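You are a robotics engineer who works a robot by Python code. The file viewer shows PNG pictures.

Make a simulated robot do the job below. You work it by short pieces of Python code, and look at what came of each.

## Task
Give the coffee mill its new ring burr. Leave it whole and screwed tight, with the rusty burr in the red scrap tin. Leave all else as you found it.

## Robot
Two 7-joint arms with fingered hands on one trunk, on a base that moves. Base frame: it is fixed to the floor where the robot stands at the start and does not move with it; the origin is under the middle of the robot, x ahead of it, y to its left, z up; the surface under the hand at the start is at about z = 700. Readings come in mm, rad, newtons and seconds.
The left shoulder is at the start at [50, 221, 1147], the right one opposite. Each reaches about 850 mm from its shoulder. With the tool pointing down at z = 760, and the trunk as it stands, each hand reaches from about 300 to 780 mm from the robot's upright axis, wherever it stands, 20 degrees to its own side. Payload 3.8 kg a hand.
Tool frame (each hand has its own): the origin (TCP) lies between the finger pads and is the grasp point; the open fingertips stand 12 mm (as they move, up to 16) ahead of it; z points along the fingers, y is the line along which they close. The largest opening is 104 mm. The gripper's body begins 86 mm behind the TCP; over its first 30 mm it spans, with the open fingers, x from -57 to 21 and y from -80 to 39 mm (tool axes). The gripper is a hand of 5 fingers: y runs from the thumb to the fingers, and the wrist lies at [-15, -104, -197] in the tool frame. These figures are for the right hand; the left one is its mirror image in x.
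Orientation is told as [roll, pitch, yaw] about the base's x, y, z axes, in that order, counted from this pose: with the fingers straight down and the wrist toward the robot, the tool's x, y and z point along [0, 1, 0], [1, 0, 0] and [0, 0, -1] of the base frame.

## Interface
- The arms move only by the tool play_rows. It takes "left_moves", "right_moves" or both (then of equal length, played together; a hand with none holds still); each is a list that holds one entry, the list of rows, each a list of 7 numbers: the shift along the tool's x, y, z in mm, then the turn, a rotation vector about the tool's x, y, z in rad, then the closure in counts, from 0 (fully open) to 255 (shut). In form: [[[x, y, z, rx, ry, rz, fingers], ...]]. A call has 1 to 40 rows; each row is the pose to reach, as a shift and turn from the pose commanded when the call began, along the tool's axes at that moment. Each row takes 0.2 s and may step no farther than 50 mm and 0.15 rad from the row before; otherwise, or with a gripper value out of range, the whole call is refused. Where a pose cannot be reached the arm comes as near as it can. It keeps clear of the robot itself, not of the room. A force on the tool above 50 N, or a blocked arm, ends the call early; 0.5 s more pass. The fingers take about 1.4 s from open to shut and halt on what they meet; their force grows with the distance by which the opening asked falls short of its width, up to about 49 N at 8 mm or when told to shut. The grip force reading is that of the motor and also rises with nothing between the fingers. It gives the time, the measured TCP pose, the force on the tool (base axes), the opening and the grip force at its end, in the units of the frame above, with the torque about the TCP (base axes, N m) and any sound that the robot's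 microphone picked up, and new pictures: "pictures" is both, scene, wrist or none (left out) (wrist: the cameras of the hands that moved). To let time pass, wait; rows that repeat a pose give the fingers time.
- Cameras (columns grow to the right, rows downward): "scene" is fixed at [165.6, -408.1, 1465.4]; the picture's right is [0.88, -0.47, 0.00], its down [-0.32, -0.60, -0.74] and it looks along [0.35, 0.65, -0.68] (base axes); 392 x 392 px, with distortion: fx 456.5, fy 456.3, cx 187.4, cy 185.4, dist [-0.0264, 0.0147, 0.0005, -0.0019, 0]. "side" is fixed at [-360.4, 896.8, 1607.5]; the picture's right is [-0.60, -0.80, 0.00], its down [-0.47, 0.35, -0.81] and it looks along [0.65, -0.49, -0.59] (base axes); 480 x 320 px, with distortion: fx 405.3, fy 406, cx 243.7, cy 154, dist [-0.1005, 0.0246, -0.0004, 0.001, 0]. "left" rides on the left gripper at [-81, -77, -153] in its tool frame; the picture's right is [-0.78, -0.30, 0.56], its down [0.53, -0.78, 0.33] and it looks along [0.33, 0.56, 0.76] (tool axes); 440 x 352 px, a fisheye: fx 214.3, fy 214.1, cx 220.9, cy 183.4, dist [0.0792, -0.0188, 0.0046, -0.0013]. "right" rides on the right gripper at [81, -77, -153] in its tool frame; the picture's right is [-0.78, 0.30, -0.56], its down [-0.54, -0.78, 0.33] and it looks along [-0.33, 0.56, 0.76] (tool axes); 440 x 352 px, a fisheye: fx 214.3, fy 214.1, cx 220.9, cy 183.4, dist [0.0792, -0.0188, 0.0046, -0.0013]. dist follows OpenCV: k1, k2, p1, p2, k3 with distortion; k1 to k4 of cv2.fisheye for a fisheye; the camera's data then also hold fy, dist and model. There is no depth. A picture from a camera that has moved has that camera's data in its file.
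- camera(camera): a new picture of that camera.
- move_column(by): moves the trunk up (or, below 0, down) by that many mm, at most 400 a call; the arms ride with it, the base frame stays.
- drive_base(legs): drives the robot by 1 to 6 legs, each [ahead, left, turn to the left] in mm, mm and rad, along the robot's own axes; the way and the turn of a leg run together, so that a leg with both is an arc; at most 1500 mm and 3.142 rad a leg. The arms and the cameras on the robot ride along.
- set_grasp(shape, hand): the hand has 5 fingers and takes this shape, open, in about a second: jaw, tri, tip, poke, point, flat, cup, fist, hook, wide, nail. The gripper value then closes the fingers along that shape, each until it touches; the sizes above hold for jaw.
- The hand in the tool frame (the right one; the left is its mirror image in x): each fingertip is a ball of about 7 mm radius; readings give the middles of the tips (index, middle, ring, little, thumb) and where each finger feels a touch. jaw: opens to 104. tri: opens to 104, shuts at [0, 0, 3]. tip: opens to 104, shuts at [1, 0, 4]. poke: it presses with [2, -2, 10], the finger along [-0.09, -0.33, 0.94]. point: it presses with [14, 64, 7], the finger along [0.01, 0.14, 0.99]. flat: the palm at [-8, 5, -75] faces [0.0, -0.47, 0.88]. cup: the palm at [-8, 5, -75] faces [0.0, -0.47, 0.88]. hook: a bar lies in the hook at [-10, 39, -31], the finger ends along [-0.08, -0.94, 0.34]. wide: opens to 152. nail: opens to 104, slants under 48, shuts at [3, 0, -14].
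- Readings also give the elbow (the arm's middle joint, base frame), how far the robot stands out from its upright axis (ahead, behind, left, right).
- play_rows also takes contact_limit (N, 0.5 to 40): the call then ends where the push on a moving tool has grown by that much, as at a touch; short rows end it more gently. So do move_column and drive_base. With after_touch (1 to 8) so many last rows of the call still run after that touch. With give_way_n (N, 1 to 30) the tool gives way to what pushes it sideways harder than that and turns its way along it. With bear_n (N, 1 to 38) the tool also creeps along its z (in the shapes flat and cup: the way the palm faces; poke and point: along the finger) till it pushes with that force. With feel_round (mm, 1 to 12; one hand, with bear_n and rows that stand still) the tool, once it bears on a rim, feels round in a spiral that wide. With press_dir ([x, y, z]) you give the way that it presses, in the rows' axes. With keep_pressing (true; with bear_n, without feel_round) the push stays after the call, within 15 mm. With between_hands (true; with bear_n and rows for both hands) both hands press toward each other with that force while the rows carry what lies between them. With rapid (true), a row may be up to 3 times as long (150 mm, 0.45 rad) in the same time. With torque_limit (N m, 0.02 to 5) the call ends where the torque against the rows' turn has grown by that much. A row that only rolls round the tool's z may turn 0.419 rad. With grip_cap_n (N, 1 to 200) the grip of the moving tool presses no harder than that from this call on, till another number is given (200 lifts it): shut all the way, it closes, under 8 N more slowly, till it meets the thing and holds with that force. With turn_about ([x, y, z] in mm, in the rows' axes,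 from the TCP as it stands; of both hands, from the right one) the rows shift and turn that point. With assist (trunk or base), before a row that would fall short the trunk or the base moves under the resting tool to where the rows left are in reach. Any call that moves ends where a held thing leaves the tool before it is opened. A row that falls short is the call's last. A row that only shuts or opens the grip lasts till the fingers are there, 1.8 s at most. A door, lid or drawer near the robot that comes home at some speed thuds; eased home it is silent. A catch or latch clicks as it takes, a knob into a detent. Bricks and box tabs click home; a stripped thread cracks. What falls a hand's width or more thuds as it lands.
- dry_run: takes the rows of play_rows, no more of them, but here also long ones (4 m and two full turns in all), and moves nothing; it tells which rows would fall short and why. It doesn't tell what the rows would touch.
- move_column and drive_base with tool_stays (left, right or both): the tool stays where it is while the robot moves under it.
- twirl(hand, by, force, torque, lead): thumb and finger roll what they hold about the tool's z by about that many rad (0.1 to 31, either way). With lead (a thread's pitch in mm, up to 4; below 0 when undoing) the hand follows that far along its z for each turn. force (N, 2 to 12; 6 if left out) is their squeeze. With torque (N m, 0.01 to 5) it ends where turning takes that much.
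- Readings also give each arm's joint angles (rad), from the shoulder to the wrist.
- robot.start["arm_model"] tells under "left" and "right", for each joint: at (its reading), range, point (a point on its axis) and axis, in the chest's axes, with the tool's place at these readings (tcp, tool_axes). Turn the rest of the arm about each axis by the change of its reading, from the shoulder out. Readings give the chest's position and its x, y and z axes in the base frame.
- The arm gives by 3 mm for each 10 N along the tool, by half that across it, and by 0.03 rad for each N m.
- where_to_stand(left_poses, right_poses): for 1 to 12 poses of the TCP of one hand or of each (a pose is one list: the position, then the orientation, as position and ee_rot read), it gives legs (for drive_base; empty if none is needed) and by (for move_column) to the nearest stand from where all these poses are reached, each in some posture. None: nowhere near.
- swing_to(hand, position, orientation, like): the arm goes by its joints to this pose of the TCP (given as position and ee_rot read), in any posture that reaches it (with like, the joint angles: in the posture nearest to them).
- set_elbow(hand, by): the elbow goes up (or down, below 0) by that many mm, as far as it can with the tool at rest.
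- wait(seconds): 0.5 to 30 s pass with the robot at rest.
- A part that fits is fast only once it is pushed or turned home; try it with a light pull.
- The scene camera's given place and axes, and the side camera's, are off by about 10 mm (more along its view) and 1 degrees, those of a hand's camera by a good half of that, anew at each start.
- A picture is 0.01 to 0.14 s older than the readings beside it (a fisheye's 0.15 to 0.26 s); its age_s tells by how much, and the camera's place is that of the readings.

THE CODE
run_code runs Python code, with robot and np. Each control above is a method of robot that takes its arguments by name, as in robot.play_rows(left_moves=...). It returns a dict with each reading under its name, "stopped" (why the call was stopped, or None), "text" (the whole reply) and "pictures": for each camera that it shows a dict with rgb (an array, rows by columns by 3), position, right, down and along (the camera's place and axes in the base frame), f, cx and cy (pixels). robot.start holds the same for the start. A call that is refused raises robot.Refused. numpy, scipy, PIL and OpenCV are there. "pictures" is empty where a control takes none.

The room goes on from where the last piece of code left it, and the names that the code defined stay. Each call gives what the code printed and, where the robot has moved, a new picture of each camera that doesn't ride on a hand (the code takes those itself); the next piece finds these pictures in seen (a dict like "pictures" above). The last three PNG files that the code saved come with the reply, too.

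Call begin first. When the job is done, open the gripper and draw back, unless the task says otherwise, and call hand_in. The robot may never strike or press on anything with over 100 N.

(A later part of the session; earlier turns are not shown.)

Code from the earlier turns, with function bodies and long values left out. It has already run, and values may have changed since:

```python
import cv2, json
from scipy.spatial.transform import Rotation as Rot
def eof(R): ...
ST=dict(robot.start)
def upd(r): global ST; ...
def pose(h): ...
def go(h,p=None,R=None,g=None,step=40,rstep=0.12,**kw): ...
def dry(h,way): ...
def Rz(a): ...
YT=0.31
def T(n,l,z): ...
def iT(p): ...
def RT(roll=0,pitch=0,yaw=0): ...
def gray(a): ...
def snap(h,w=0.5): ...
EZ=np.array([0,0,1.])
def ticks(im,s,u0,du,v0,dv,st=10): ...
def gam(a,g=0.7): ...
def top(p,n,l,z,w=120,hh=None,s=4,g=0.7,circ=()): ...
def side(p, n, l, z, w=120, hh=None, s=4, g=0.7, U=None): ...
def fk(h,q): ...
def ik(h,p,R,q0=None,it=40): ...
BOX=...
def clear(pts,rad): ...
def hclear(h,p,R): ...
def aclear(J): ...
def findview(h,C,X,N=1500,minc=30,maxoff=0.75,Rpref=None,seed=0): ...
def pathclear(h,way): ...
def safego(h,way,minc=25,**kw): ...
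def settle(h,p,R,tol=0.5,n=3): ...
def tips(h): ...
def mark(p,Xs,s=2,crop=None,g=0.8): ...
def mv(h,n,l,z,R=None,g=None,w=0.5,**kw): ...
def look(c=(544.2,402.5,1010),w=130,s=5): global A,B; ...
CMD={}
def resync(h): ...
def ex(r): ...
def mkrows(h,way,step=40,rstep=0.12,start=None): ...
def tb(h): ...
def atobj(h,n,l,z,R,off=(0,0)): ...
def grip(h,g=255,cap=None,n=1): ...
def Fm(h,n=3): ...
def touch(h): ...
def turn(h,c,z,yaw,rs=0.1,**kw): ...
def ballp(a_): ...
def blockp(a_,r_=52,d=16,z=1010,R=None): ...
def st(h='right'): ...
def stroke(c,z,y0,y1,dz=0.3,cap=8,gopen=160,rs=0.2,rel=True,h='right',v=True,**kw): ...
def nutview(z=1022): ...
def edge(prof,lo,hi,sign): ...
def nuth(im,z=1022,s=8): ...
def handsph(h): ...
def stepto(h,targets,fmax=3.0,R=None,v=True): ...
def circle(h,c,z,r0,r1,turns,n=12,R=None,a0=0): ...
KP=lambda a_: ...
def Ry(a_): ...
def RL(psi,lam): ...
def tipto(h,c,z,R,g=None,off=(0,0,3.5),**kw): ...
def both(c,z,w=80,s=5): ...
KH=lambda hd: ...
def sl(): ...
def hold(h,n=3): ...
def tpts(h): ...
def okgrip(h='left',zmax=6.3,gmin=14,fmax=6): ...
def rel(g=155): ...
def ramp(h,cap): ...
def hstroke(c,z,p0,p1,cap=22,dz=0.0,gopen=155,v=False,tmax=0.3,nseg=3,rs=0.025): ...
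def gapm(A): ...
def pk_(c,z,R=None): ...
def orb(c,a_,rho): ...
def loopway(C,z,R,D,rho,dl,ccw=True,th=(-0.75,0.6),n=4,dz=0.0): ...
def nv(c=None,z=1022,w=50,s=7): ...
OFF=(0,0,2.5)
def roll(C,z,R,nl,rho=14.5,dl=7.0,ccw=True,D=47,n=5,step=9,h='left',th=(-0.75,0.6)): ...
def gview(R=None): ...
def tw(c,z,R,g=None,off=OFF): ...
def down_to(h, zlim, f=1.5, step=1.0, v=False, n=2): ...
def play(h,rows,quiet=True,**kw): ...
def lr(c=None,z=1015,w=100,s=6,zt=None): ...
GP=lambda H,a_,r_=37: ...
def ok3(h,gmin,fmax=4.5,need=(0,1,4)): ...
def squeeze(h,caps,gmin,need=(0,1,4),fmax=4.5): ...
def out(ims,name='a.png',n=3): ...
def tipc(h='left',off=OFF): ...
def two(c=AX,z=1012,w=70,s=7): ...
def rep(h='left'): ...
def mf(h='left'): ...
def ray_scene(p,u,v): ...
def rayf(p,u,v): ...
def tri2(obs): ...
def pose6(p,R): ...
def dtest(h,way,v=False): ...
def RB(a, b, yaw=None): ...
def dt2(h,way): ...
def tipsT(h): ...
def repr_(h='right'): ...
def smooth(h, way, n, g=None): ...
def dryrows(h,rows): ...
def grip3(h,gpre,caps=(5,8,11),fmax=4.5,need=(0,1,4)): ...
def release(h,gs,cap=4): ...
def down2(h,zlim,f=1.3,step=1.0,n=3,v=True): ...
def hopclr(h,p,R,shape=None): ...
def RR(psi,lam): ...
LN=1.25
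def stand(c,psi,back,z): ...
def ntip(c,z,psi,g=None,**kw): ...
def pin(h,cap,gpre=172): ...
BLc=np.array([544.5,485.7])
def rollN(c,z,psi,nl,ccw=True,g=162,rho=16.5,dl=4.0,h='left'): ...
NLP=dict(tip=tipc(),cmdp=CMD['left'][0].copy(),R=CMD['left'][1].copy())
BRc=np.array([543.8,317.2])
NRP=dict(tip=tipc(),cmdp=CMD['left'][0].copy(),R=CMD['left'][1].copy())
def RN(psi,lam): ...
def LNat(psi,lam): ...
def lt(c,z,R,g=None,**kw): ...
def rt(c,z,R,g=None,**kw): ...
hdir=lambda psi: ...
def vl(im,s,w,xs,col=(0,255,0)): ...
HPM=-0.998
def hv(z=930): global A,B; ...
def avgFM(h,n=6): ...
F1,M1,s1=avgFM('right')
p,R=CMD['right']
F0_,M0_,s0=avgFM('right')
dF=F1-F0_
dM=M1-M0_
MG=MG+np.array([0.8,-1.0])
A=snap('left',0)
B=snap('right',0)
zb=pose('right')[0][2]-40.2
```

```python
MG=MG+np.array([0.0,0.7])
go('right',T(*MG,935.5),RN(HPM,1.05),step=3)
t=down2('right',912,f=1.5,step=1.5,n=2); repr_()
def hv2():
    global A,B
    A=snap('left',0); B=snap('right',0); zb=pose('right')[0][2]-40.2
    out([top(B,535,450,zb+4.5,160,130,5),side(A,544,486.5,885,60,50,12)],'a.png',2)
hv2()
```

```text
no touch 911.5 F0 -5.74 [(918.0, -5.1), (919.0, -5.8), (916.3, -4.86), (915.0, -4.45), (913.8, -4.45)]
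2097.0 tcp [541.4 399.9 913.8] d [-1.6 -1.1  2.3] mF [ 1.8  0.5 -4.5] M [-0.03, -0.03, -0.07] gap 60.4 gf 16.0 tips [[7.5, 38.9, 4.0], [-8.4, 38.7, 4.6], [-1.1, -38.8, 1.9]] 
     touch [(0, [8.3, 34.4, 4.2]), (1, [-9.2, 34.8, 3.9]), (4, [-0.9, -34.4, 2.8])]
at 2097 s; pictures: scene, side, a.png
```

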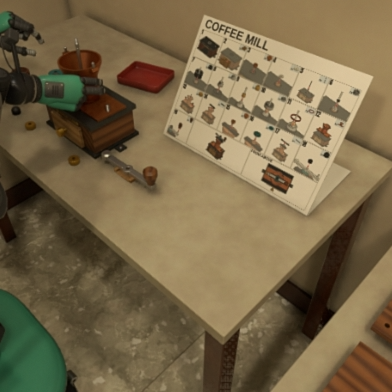

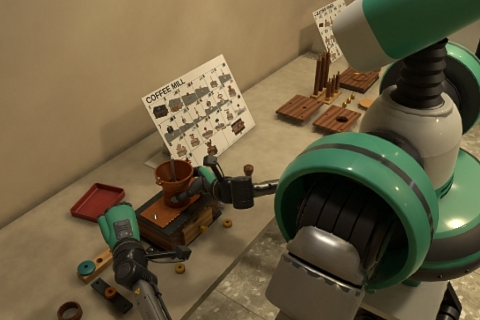

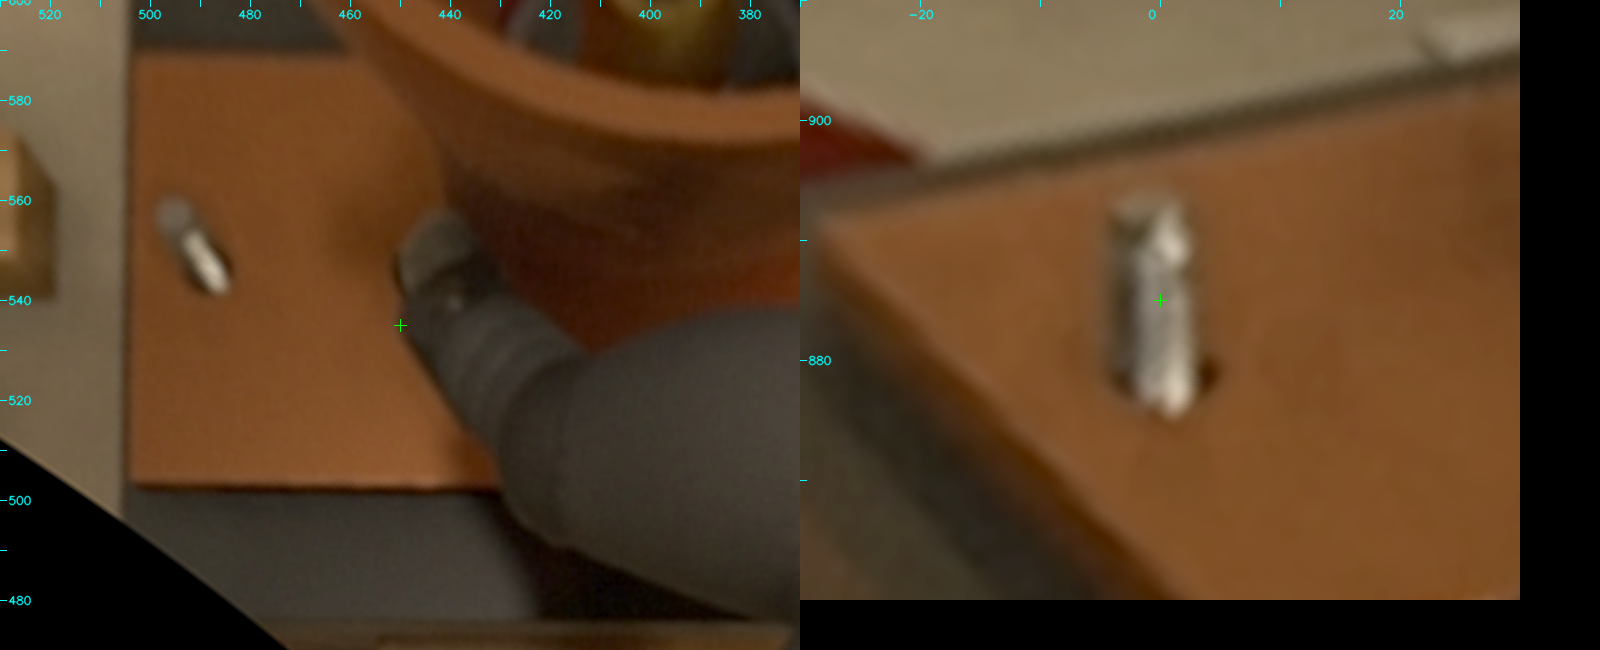

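```python
t=down2('right',906,f=4.0,step=1.2,n=2); repr_()
release('right',[60,30,0],cap=5); repr_()
p,R=CMD['right']
go('right',p+EZ*4,R,0,step=4)
r=go('right',p+EZ*8-T(*(100*hdir(HPM)),0),R,0,step=15,contact_limit=4); hold('right',3); repr_()
A=snap('left',0); B=snap('right',0)
out([gam(cv2.resize(A['rgb'],None,fx=2,fy=2),0.7),gam(cv2.resize(B['rgb'],None,fx=2,fy=2),0.7)],'a.png')
out([top(B,543.5,402,878.5,240,140,5),side(A,544,486.5,885,60,50,12)],'b.png',1)
```

```text
touch: cmd z 909.1 F [ 2.2  0.6 -0.4] F0 -4.4 [(912.0, -2.75), (911.6, -0.36)]
2099.5 tcp [540.9 401.9 911.6] d [-2.2  0.8  2.5] mF [ 2.2  0.6 -0.4] M [-0.09, -0.08, -0.09] gap 60.4 gf 15.8 tips [[7.5, 38.9, 4.0], [-8.4, 38.7, 4.6], [0.2, -38.9, 2.7]] 
     touch [(0, [7.6, 34.2, 4.0]), (1, [-9.0, 35.0, 3.8]), (4, [0.0, -33.8, 2.8])] 
2108.8 tcp [539.4 399.4 912.8] d [-3.7 -1.6  3.7] mF [-0.2  0.4  0.2] M [0.0, -0.03, 0.0] gap 97.9 gf 0.1 tips [[8.4, 56.8, 3.6], [-7.9, 59.1, 3.9], [0.2, -58.6, 2.0]] 
     touch [] 
2115.1 tcp [454.4 347.2 917.8] d [-4.6  0.4  0.7] mF [ 0.2 -0.  -0.3] M [-0.01, -0.01, -0.01] gap 97.9 gf 0.1 tips [[8.4, 56.8, 3.6], [-7.9, 59.1, 3.9], [0.2, -58.6, 2.0]] 
     touch []
at 2115 s; pictures: scene, side, a.png, b.png
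```

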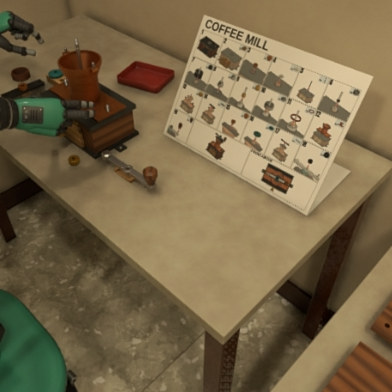

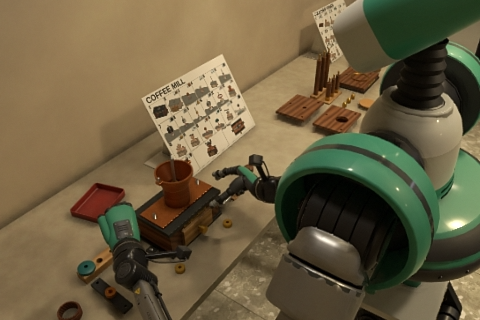

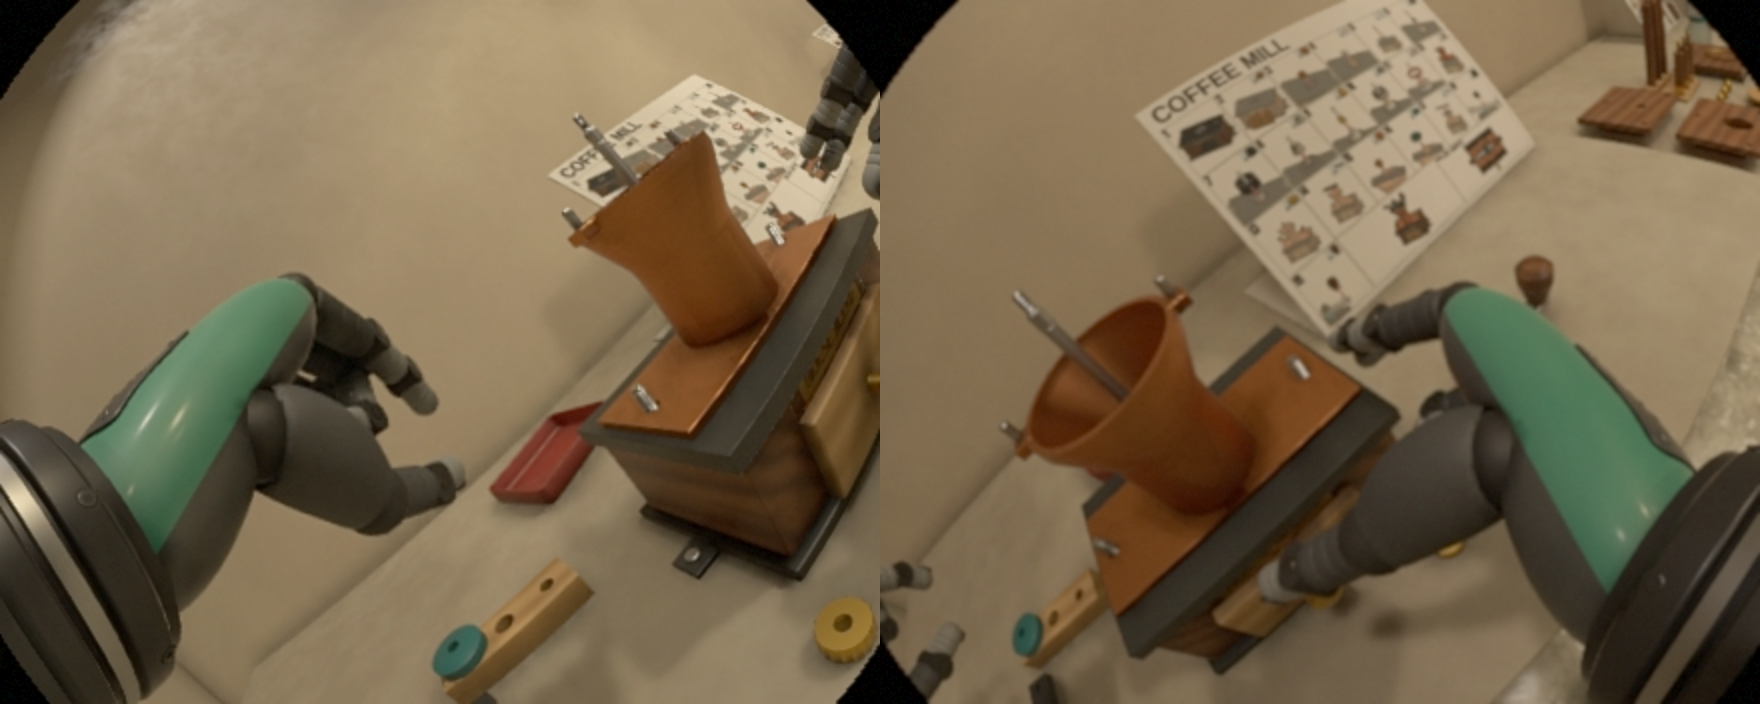

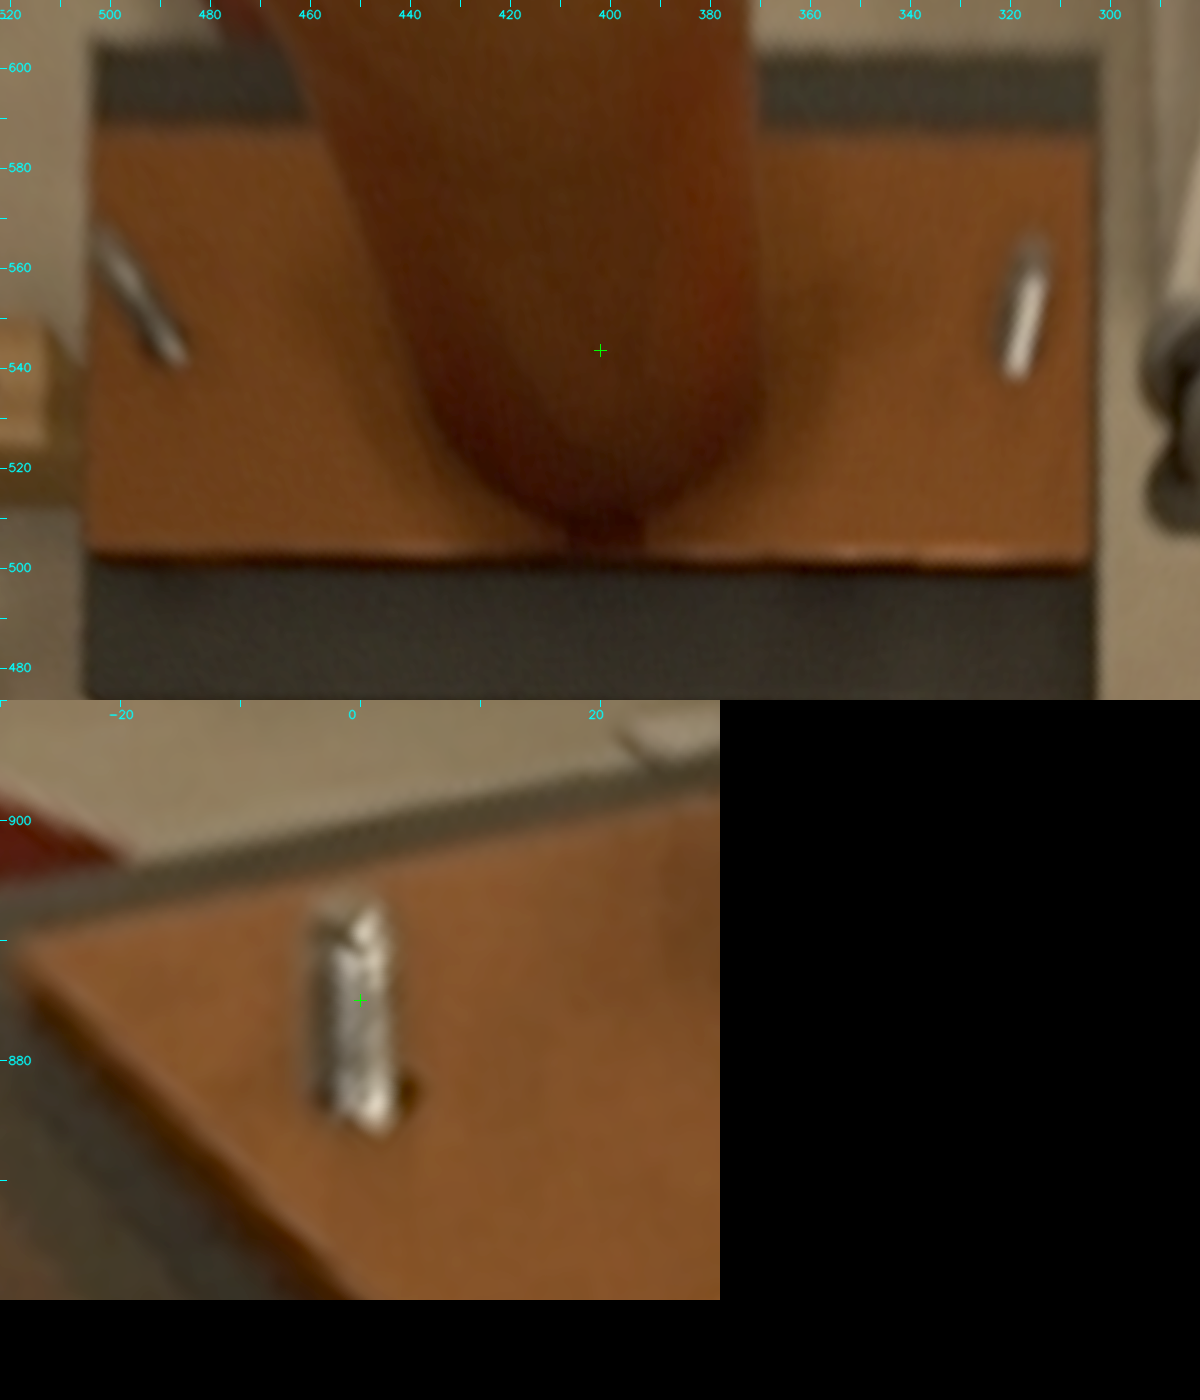

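```python
BOX.pop('hopp',None); BOX['hop']=([493,340,870],[594,464,990])
way=[(T(440,320,1000),RN(-1.0,1.05),0),(T(500,280,1050),RN(-0.5,0.5),0),(T(615,315,1040),RT(0,0,0),0)]
r=safego('right',way,minc=10)
hold('right',3); B=snap('right',0); print(iT(B['position']))
out([top(B,543.5,402,922,130,130,6,circ=(30,)),gam(cv2.resize(B['rgb'],None,fx=2,fy=2),0.7)],'a.png')
```

```text
clear hand 12 sheet arm 174 crank ikerr 0.0
[ 538.7  398.  1189.5]
at 2122 s; pictures: scene, side, a.png
```

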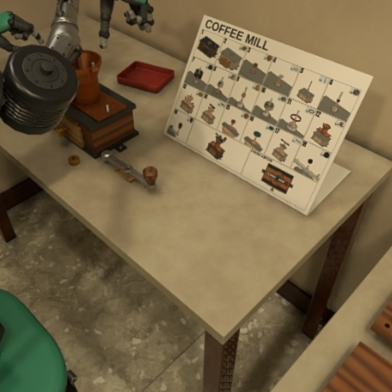

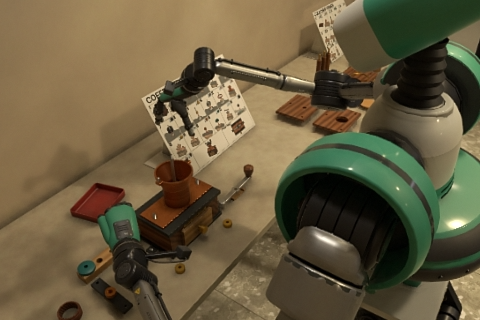

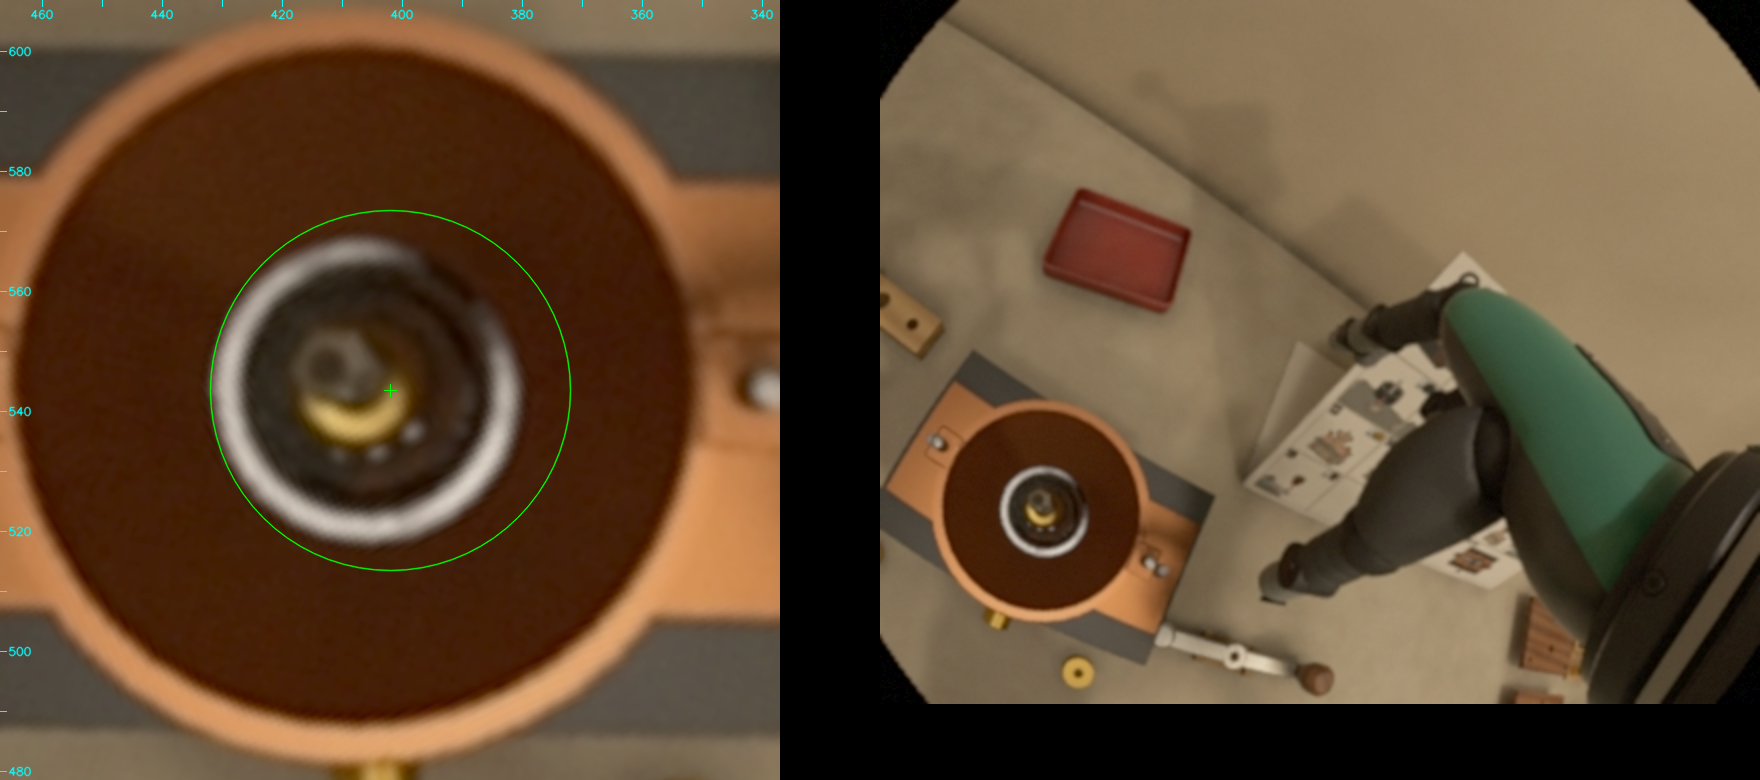

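```python
print('NRP',NRP if not isinstance(NRP,tuple) else (iT(NRP[0]),np.round(eof(Rz(-YT)@NRP[1]),2)))
print('NLP',NLP if not isinstance(NLP,tuple) else (iT(NLP[0]),np.round(eof(Rz(-YT)@NLP[1]),2)))
print(BRc,BLc,LN,OFF,ST['left_joint angles'],ST['left_fingertips'])
way=[(T(570,230,1040),RT(0,0,0.5),0),(T(580,175,930),RT(0,0,1.2),0)]
r=safego('right',way,minc=10)
hold('right',3); B=snap('right',0); print(iT(B['position']))
out([top(B,490,320,790,200,200,4),side(B,543.8,317.2,886,50,50,14),gam(cv2.resize(B['rgb'],None,fx=1.8,fy=1.8),0.7)],'a.png',2)
```

```text
NRP {'tip': array([433.1, 325.8, 787.4]), 'cmdp': array([310.5, 439.7, 784.8]), 'R': array([[ 0.2,  0.7,  0.7],
       [ 0.2, -0.7,  0.6],
       [ 0.9,  0. , -0.3]])}
NLP {'tip': array([438.3, 521.6, 787.6]), 'cmdp': array([254.6, 630.4, 786.8]), 'R': array([[ 0.3,  0. ,  0.9],
       [ 0. , -1. ,  0. ],
       [ 0.9,  0. , -0.3]])}
[543.8 317.2] [544.5 485.7] 1.25 (0, 0, 2.5) [0.047, 0.838, -0.396, 1.813, -0.278, 0.08, 0.97] [[-0.3, 17.7, 4.3], [8.9, -4.1, -46.8], [25.2, -7.4, -56.1], [35.9, -8.0, -61.5], [-0.6, -19.6, 2.8]]
clear hand 1 sheet arm 83 sheet ikerr 0.0
NOT MOVED
[ 538.7  398.  1189.5]
at 2125 s; pictures: scene, side, a.png
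```

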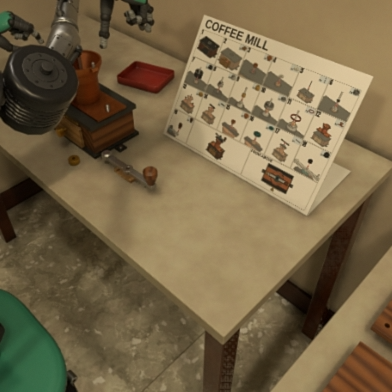

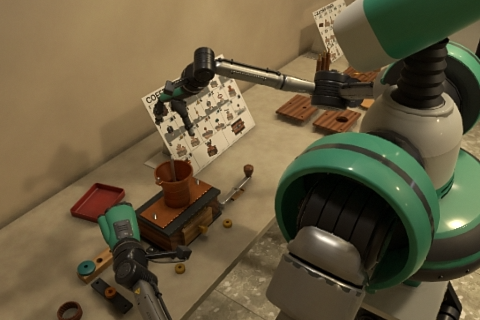

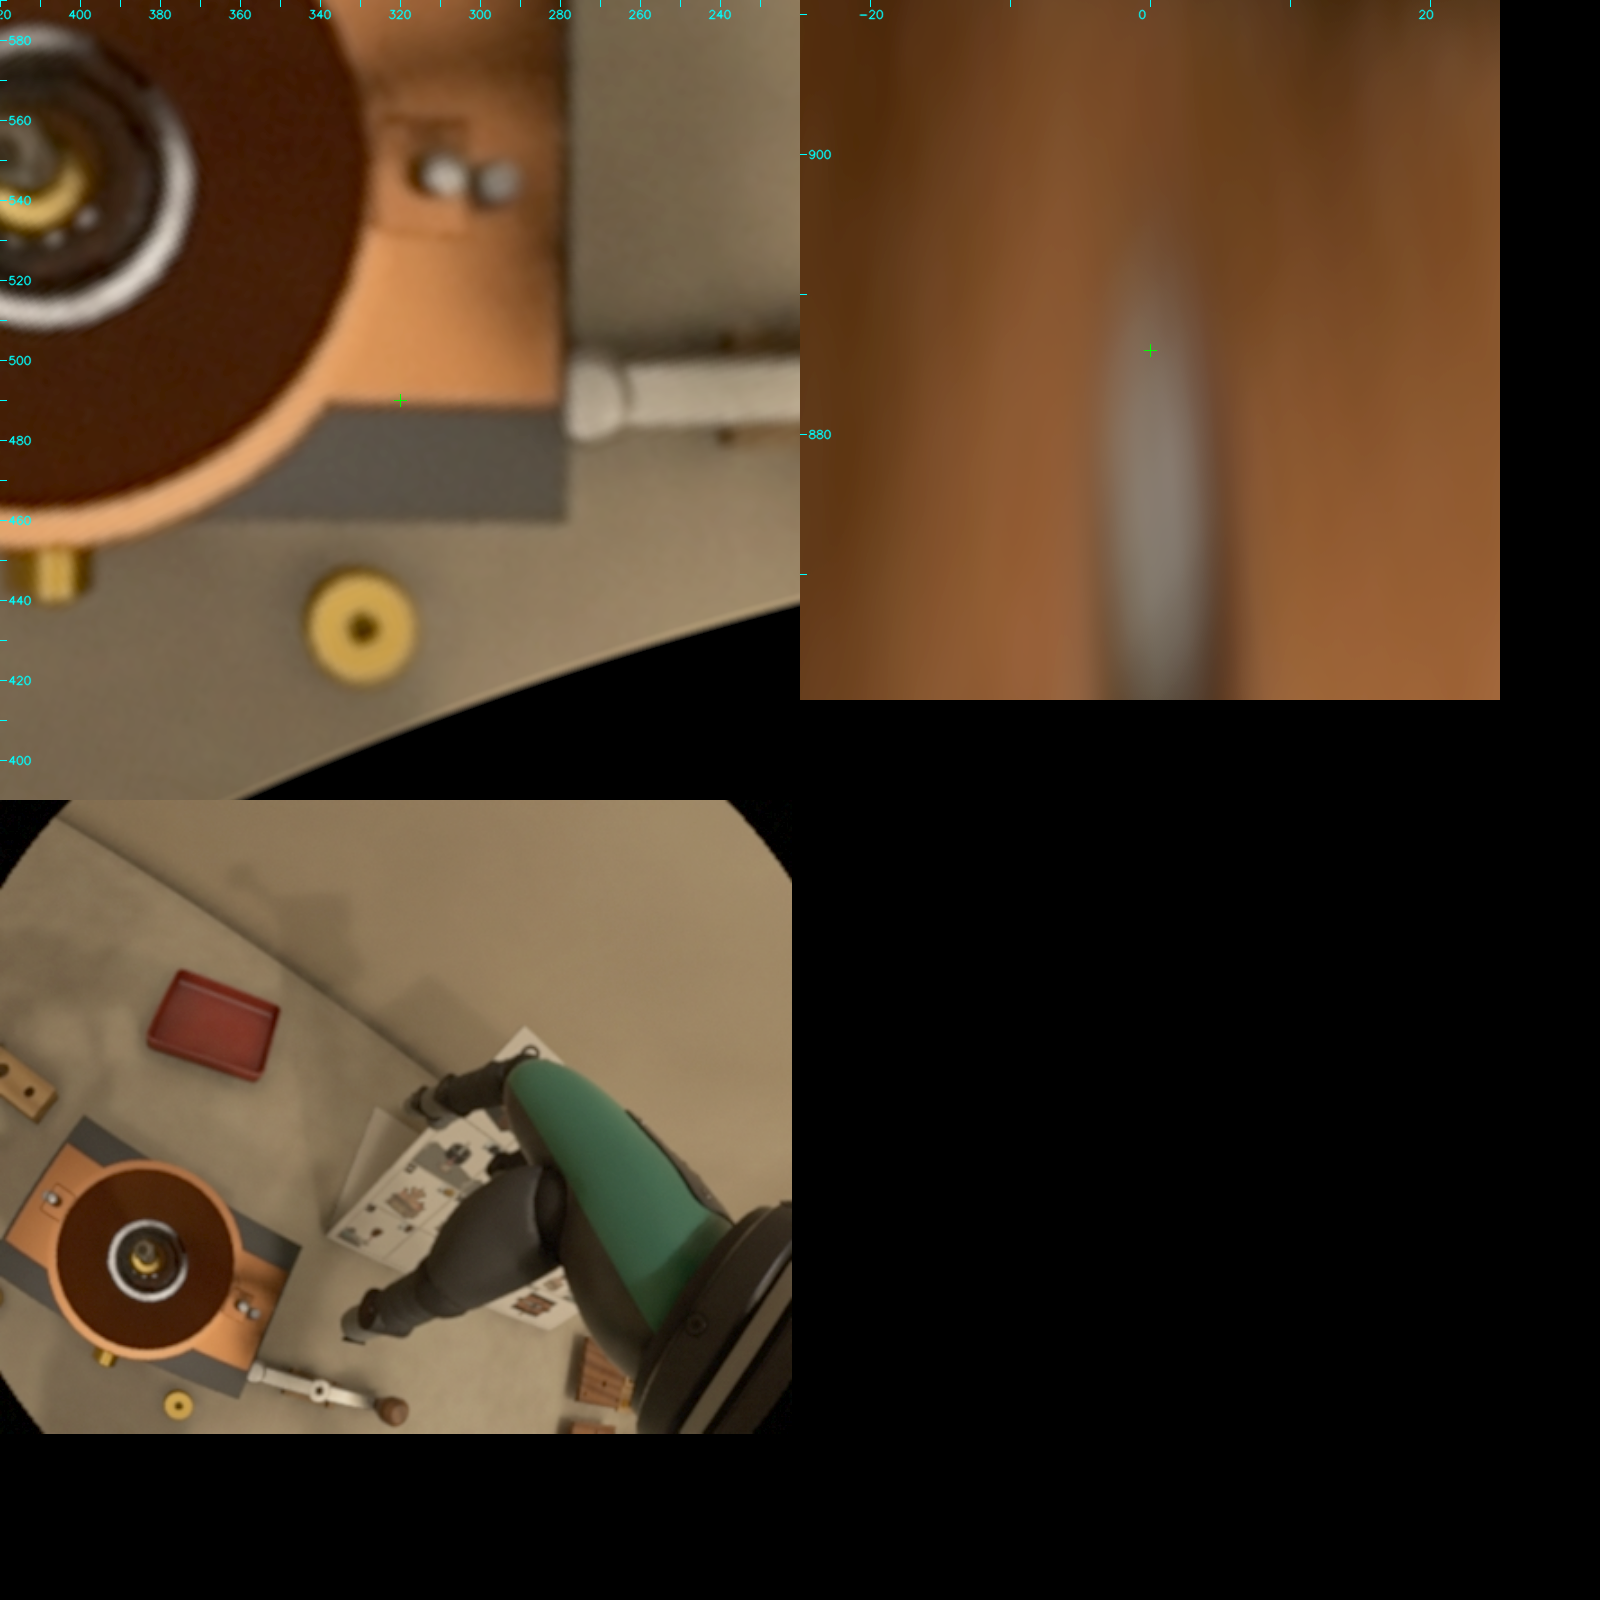

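```python
way=[(T(560,280,1045),RT(0,0,0.0),0),(T(545,210,1030),RT(0,0,0.6),0),(T(545,165,915),RT(0,0,1.2),0)]
r=safego('right',way,minc=10)
hold('right',3); B=snap('right',0); print(iT(B['position']))
out([top(B,470,320,790,140,140,5),side(B,543.8,317.2,886,50,50,14),gam(cv2.resize(B['rgb'],None,fx=1.8,fy=1.8),0.7)],'a.png',2)
NRc=iT(NRP['cmdp']+NRP['R']@np.array(OFF)); print(NRc)
wayL=[(T(450,560,1000),RT(0.05,-0.4,-0.6),200),(T(400,460,1000),RL(-0.9,0.4),200),stand(NRc[:2],-1.15,30,900)+(150,),stand(NRc[:2],-1.15,30,830)+(150,)]
pathclear('left',wayL); dry('left',wayL)
q=ST['left_joint angles']; p0,Ra=pose('left')
for i,row in enumerate(mkrows('left',wayL,25,0.1)):
    p=p0+Ra@row[:3]; R=Ra@Rot.from_rotvec(row[3:6]).as_matrix(); q,e,J=ik('left',p,R,q)
    if i%3==0: print(np.round(iT(p)),np.round(q,2).tolist(),round(e,3))
```

```text
clear hand 12 sheet arm 106 sheet ikerr 0.0
[ 437.3  126.6 1064.8]
[432. 325. 784.]
clear hand 22 hop arm 147 table ikerr 0.002
every row is in reach
left fingertips at the last pose, as now bent (base frame): [[303.0, 409.0, 830.0], [255.0, 395.0, 856.0], [251.0, 395.0, 873.0], [248.0, 395.0, 886.0], [278.0, 436.0, 831.0]]
[519. 580. 960.] [0.09, 0.99, -0.5, 1.93, -0.23, -0.06, 1.05] 0.001
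[468. 565. 990.] [0.6, 1.33, -1.0, 2.21, 0.28, -0.37, 0.91] 0.001
[ 434.  526. 1000.] [0.82, 1.24, -1.11, 2.34, 0.56, -0.75, 0.59] 0.0
[ 410.  476. 1000.] [0.94, 0.96, -1.2, 2.36, 0.56, -1.17, 0.43] 0.0
[402. 427. 978.] [0.96, 0.71, -1.39, 2.31, 0.23, -1.37, 0.4] 0.0
[403. 377. 945.] [0.93, 0.49, -1.62, 2.15, -0.18, -1.44, 0.39] 0.0
[404. 328. 912.] [0.9, 0.28, -1.8, 1.88, -0.48, -1.47, 0.38] 0.0
[404. 311. 854.] [0.83, 0.17, -1.9, 1.63, -0.63, -1.41, 0.48] 0.0
at 2132 s; pictures: scene, side, a.png
```

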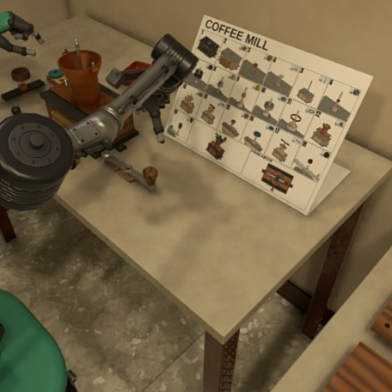

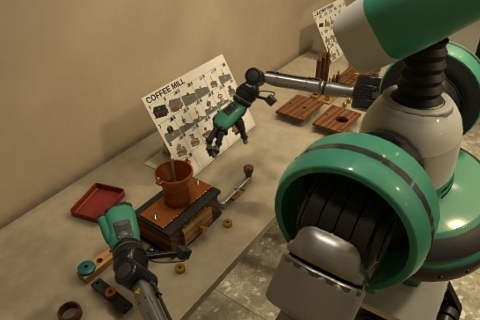

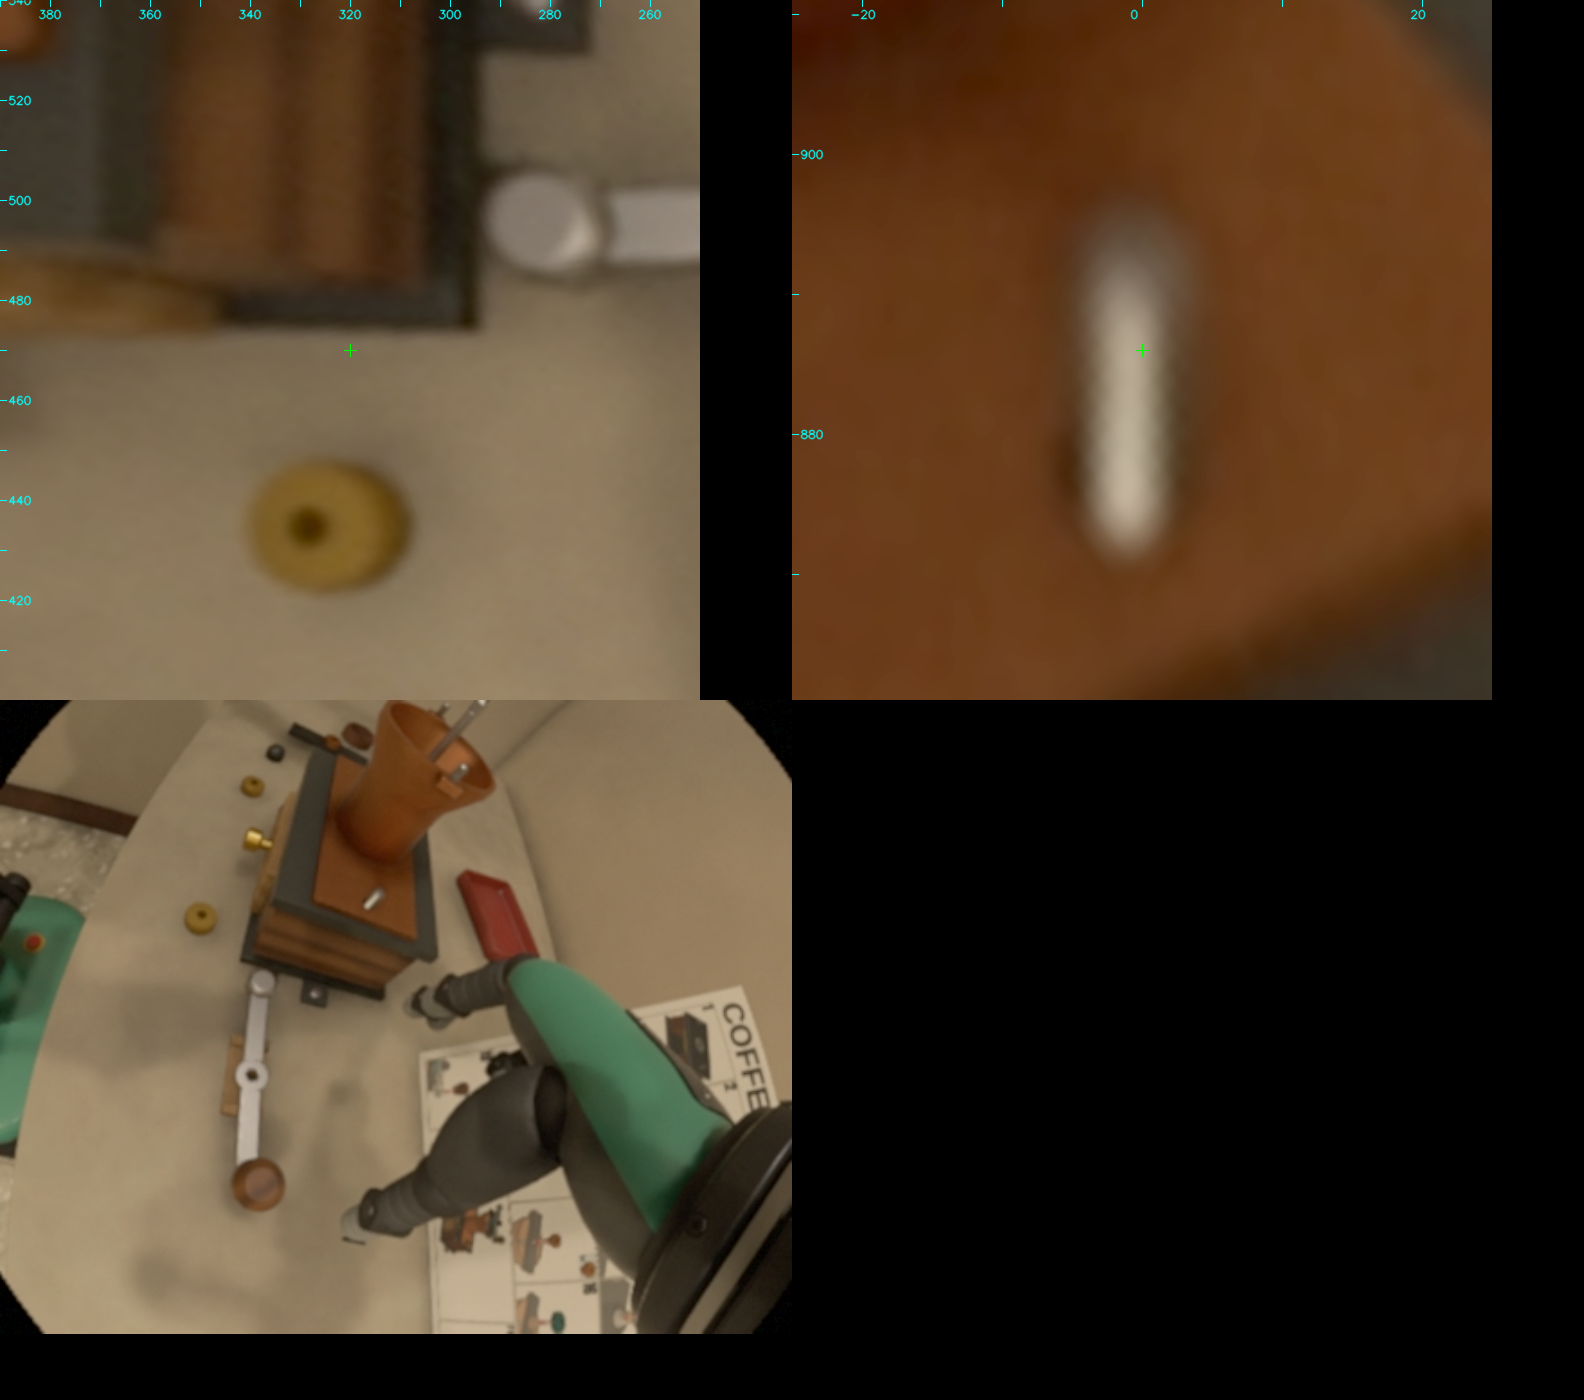

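```python
r=safego('left',wayL,minc=15,step=30)
hold('left',3); rep()
r=ntip(NRc[:2]+np.array([0.7,0.5]),806,-1.15,150,step=10,contact_limit=3); hold('left',3); rep()
A=snap('left',0); B=snap('right',0); print(iT(A['position']))
out([top(B,433,326,tipc()[2],100,100,7),top(B,433,326,792.5,100,100,7),side(A,433,326,795,100,70,7),gam(cv2.resize(A['rgb'],None,fx=1.6,fy=1.6),0.7)],'a.png',2)
```

```text
clear hand 22 hop arm 147 table ikerr 0.002
2139.5 tip [404.1 314.  831.3] d [-0.5  1.2  1.3] F [-0.6 -0.9  0. ] M [ 0. -0.  0.] gap 43.2 gf 0.1 I [-0.4, 27.5, 4.1] T [0.6, -28.7, 2.8] touch [] 
2142.4 tip [432.2 324.6 807.8] d [-0.5 -0.9  1.8] F [-0.5  0.2 -0.2] M [ 0. -0.  0.] gap 43.2 gf 0.1 I [-0.4, 27.5, 4.1] T [0.6, -28.7, 2.8] touch [] 
[241.9 328.7 774.7]
at 2143 s; pictures: scene, side, a.png
```

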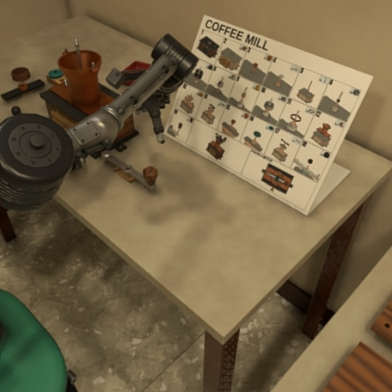

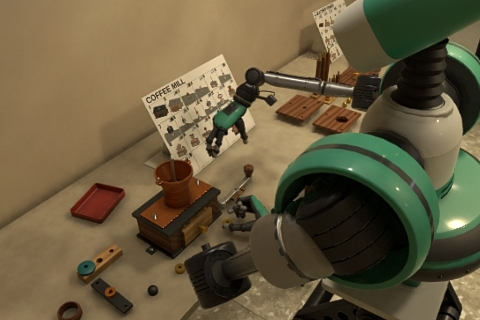

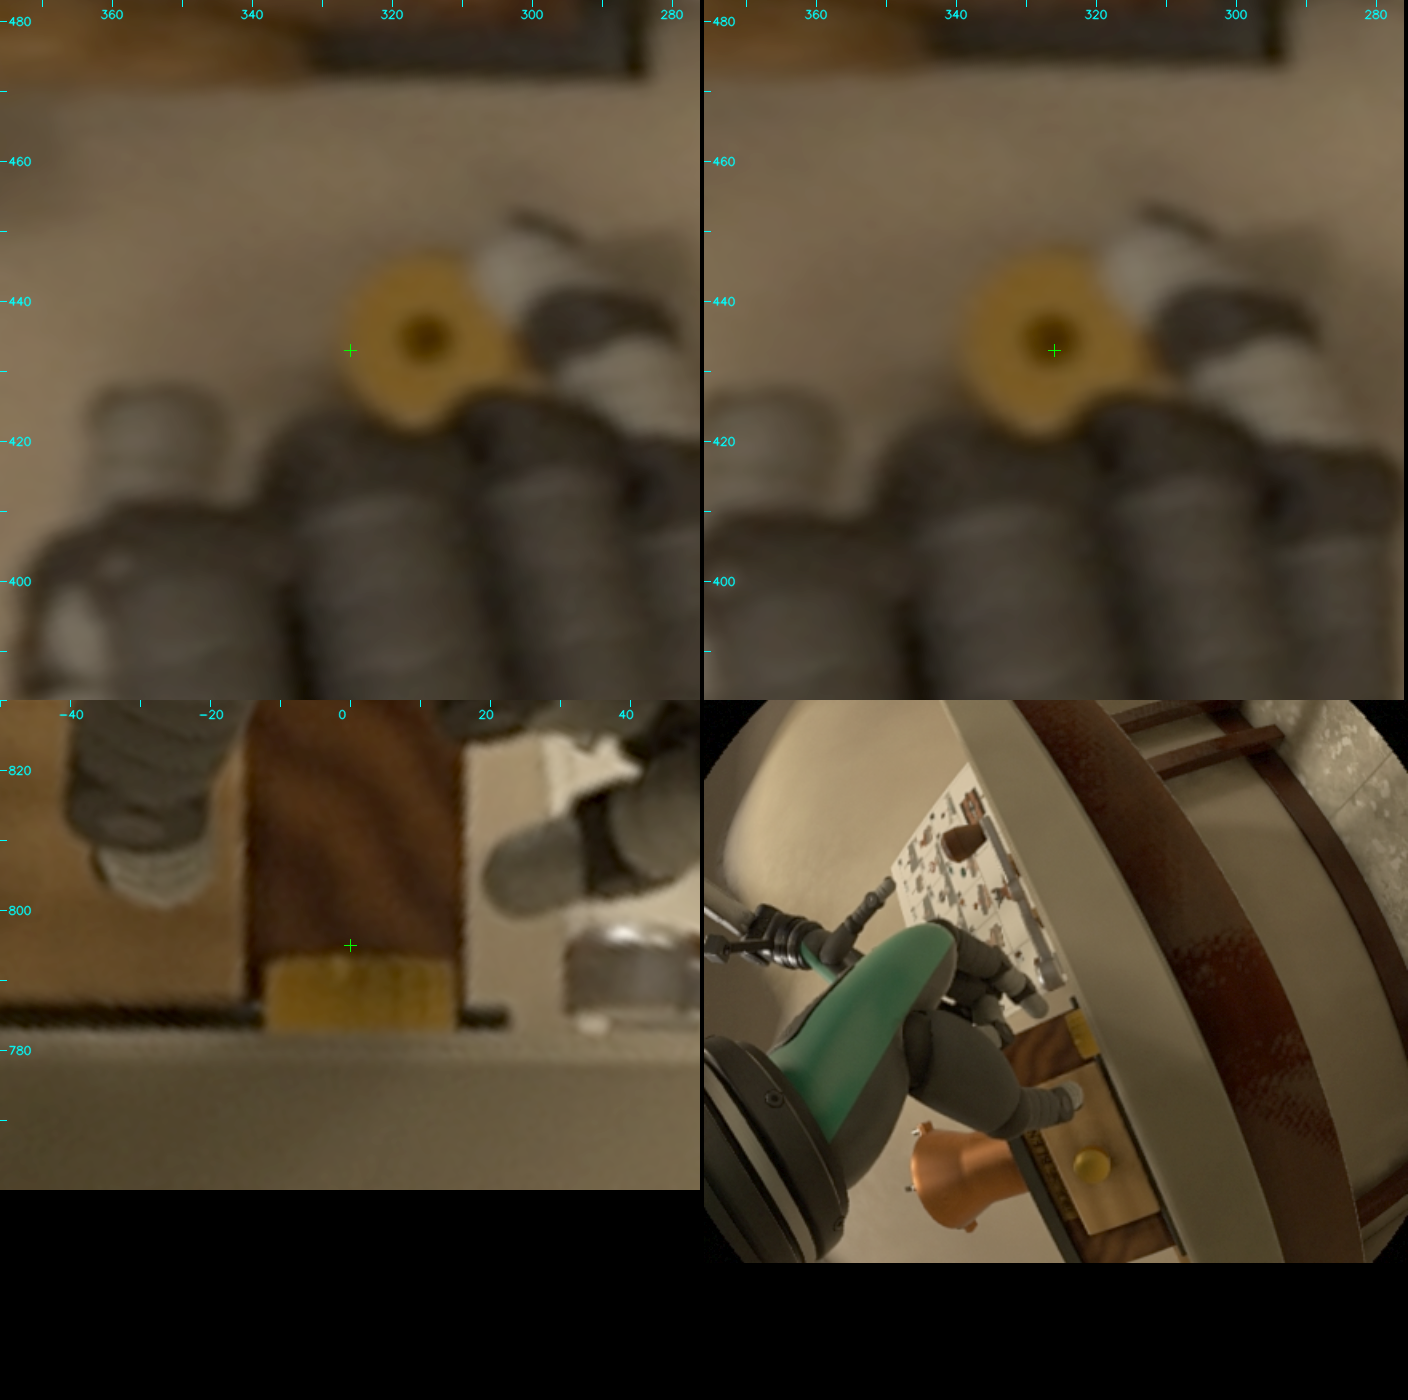

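```python
NRc2=np.array([433.9,324.8])
r=ntip(NRc2,785.2,-1.15,150,step=6,contact_limit=2.5); hold('left',3); rep()
PW=26
ok=pin('left',12); print(ok); rep()
A=snap('left',0); B=snap('right',0)
out([top(B,433,326,792.5,100,100,7),side(A,433,326,795,100,100,7)],'a.png',2)
```

```text
2146.6 tip [435.8 325.  788.1] d [1.9 0.2 2.9] F [ 0.2 -0.5  1.1] M [ 0.  0. -0.] gap 43.4 gf 0.0 I [-0.4, 27.5, 4.1] T [0.6, -28.7, 2.8] touch [] 
True
2151.4 tip [435.8 324.9 787.9] d [1.9 0.1 2.7] F [-0.9 -0.3  0.6] M [-0. -0. -0.] gap 20.2 gf 11.7 I [-0.4, 18.1, 3.6] T [-0.2, -17.2, 3.8] touch [(0, [0.2, 13.0, 4.1]), (4, [-0.6, -13.5, 2.9])]
at 2152 s; pictures: scene, side, a.png
```

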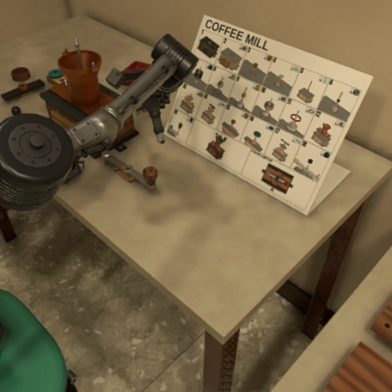

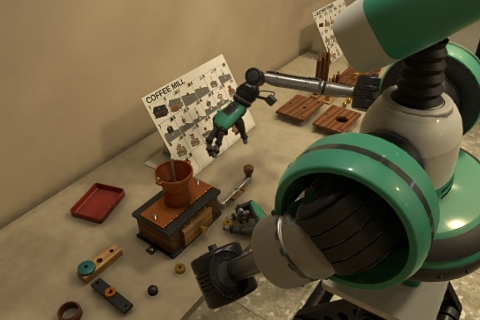

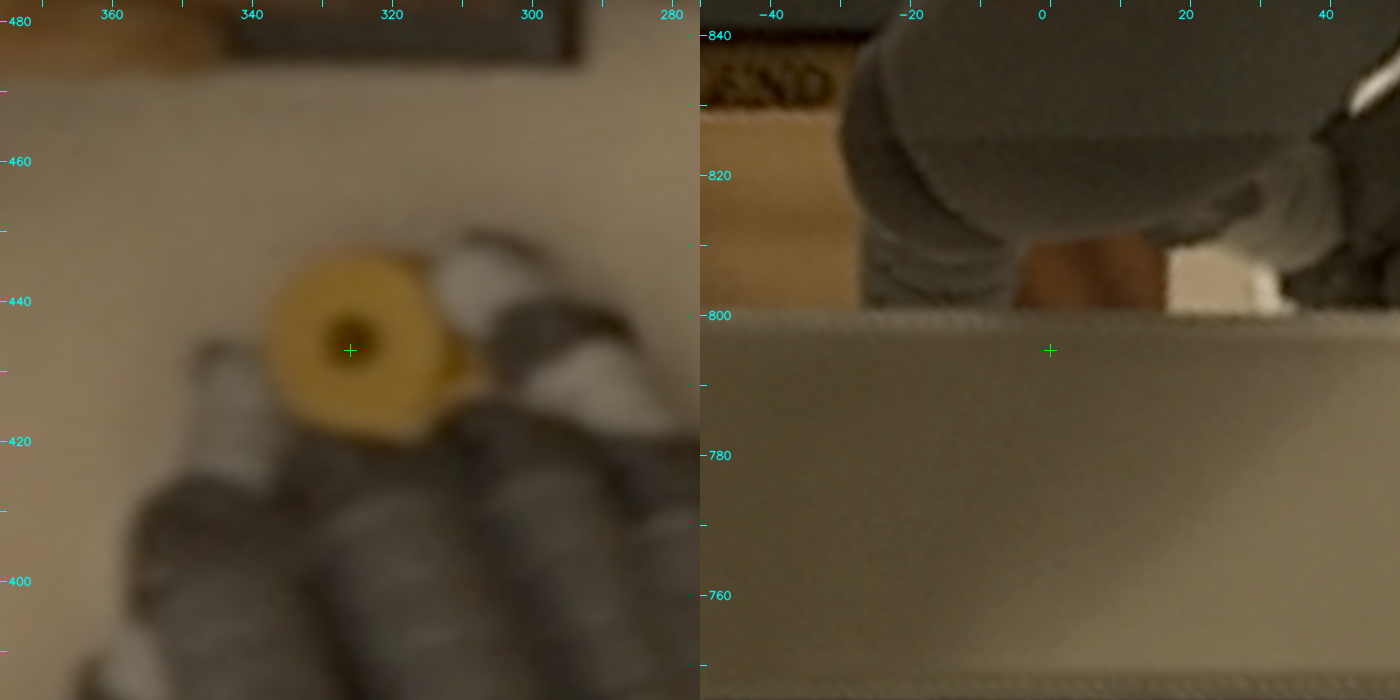

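```python
ntip(NRc2,792,-1.15,step=3); hold('left',2); rep()
ntip(NRc2,822,-1.15,step=8); hold('left',3); rep()
A=snap('left',0); B=snap('right',0); t=tipc()
out([top(B,t[0],t[1],t[2]+4.6,70,70,10),side(A,t[0],t[1],t[2],70,70,10)],'a.png',2)
```

```text
2155.2 tip [434.2 323.9 794. ] d [ 0.3 -0.9  2. ] F [0.4 0.7 0.1] M [-0. -0.  0.] gap 20.1 gf 11.8 I [-0.4, 18.1, 3.6] T [-0.2, -17.2, 3.8] touch [(0, [0.1, 13.4, 3.6]), (4, [0.0, -12.2, 2.5])] 
2157.4 tip [432.4 325.9 825. ] d [-1.5  1.1  3. ] F [-0.3 -0.5  0.2] M [-0.  0.  0.] gap 20.6 gf 11.7 I [-0.8, 17.8, 4.1] T [-0.2, -17.2, 3.8] touch [(0, [-0.6, 13.1, 3.5]), (4, [-0.2, -12.3, 2.9])]
at 2158 s; pictures: scene, side, a.png
```

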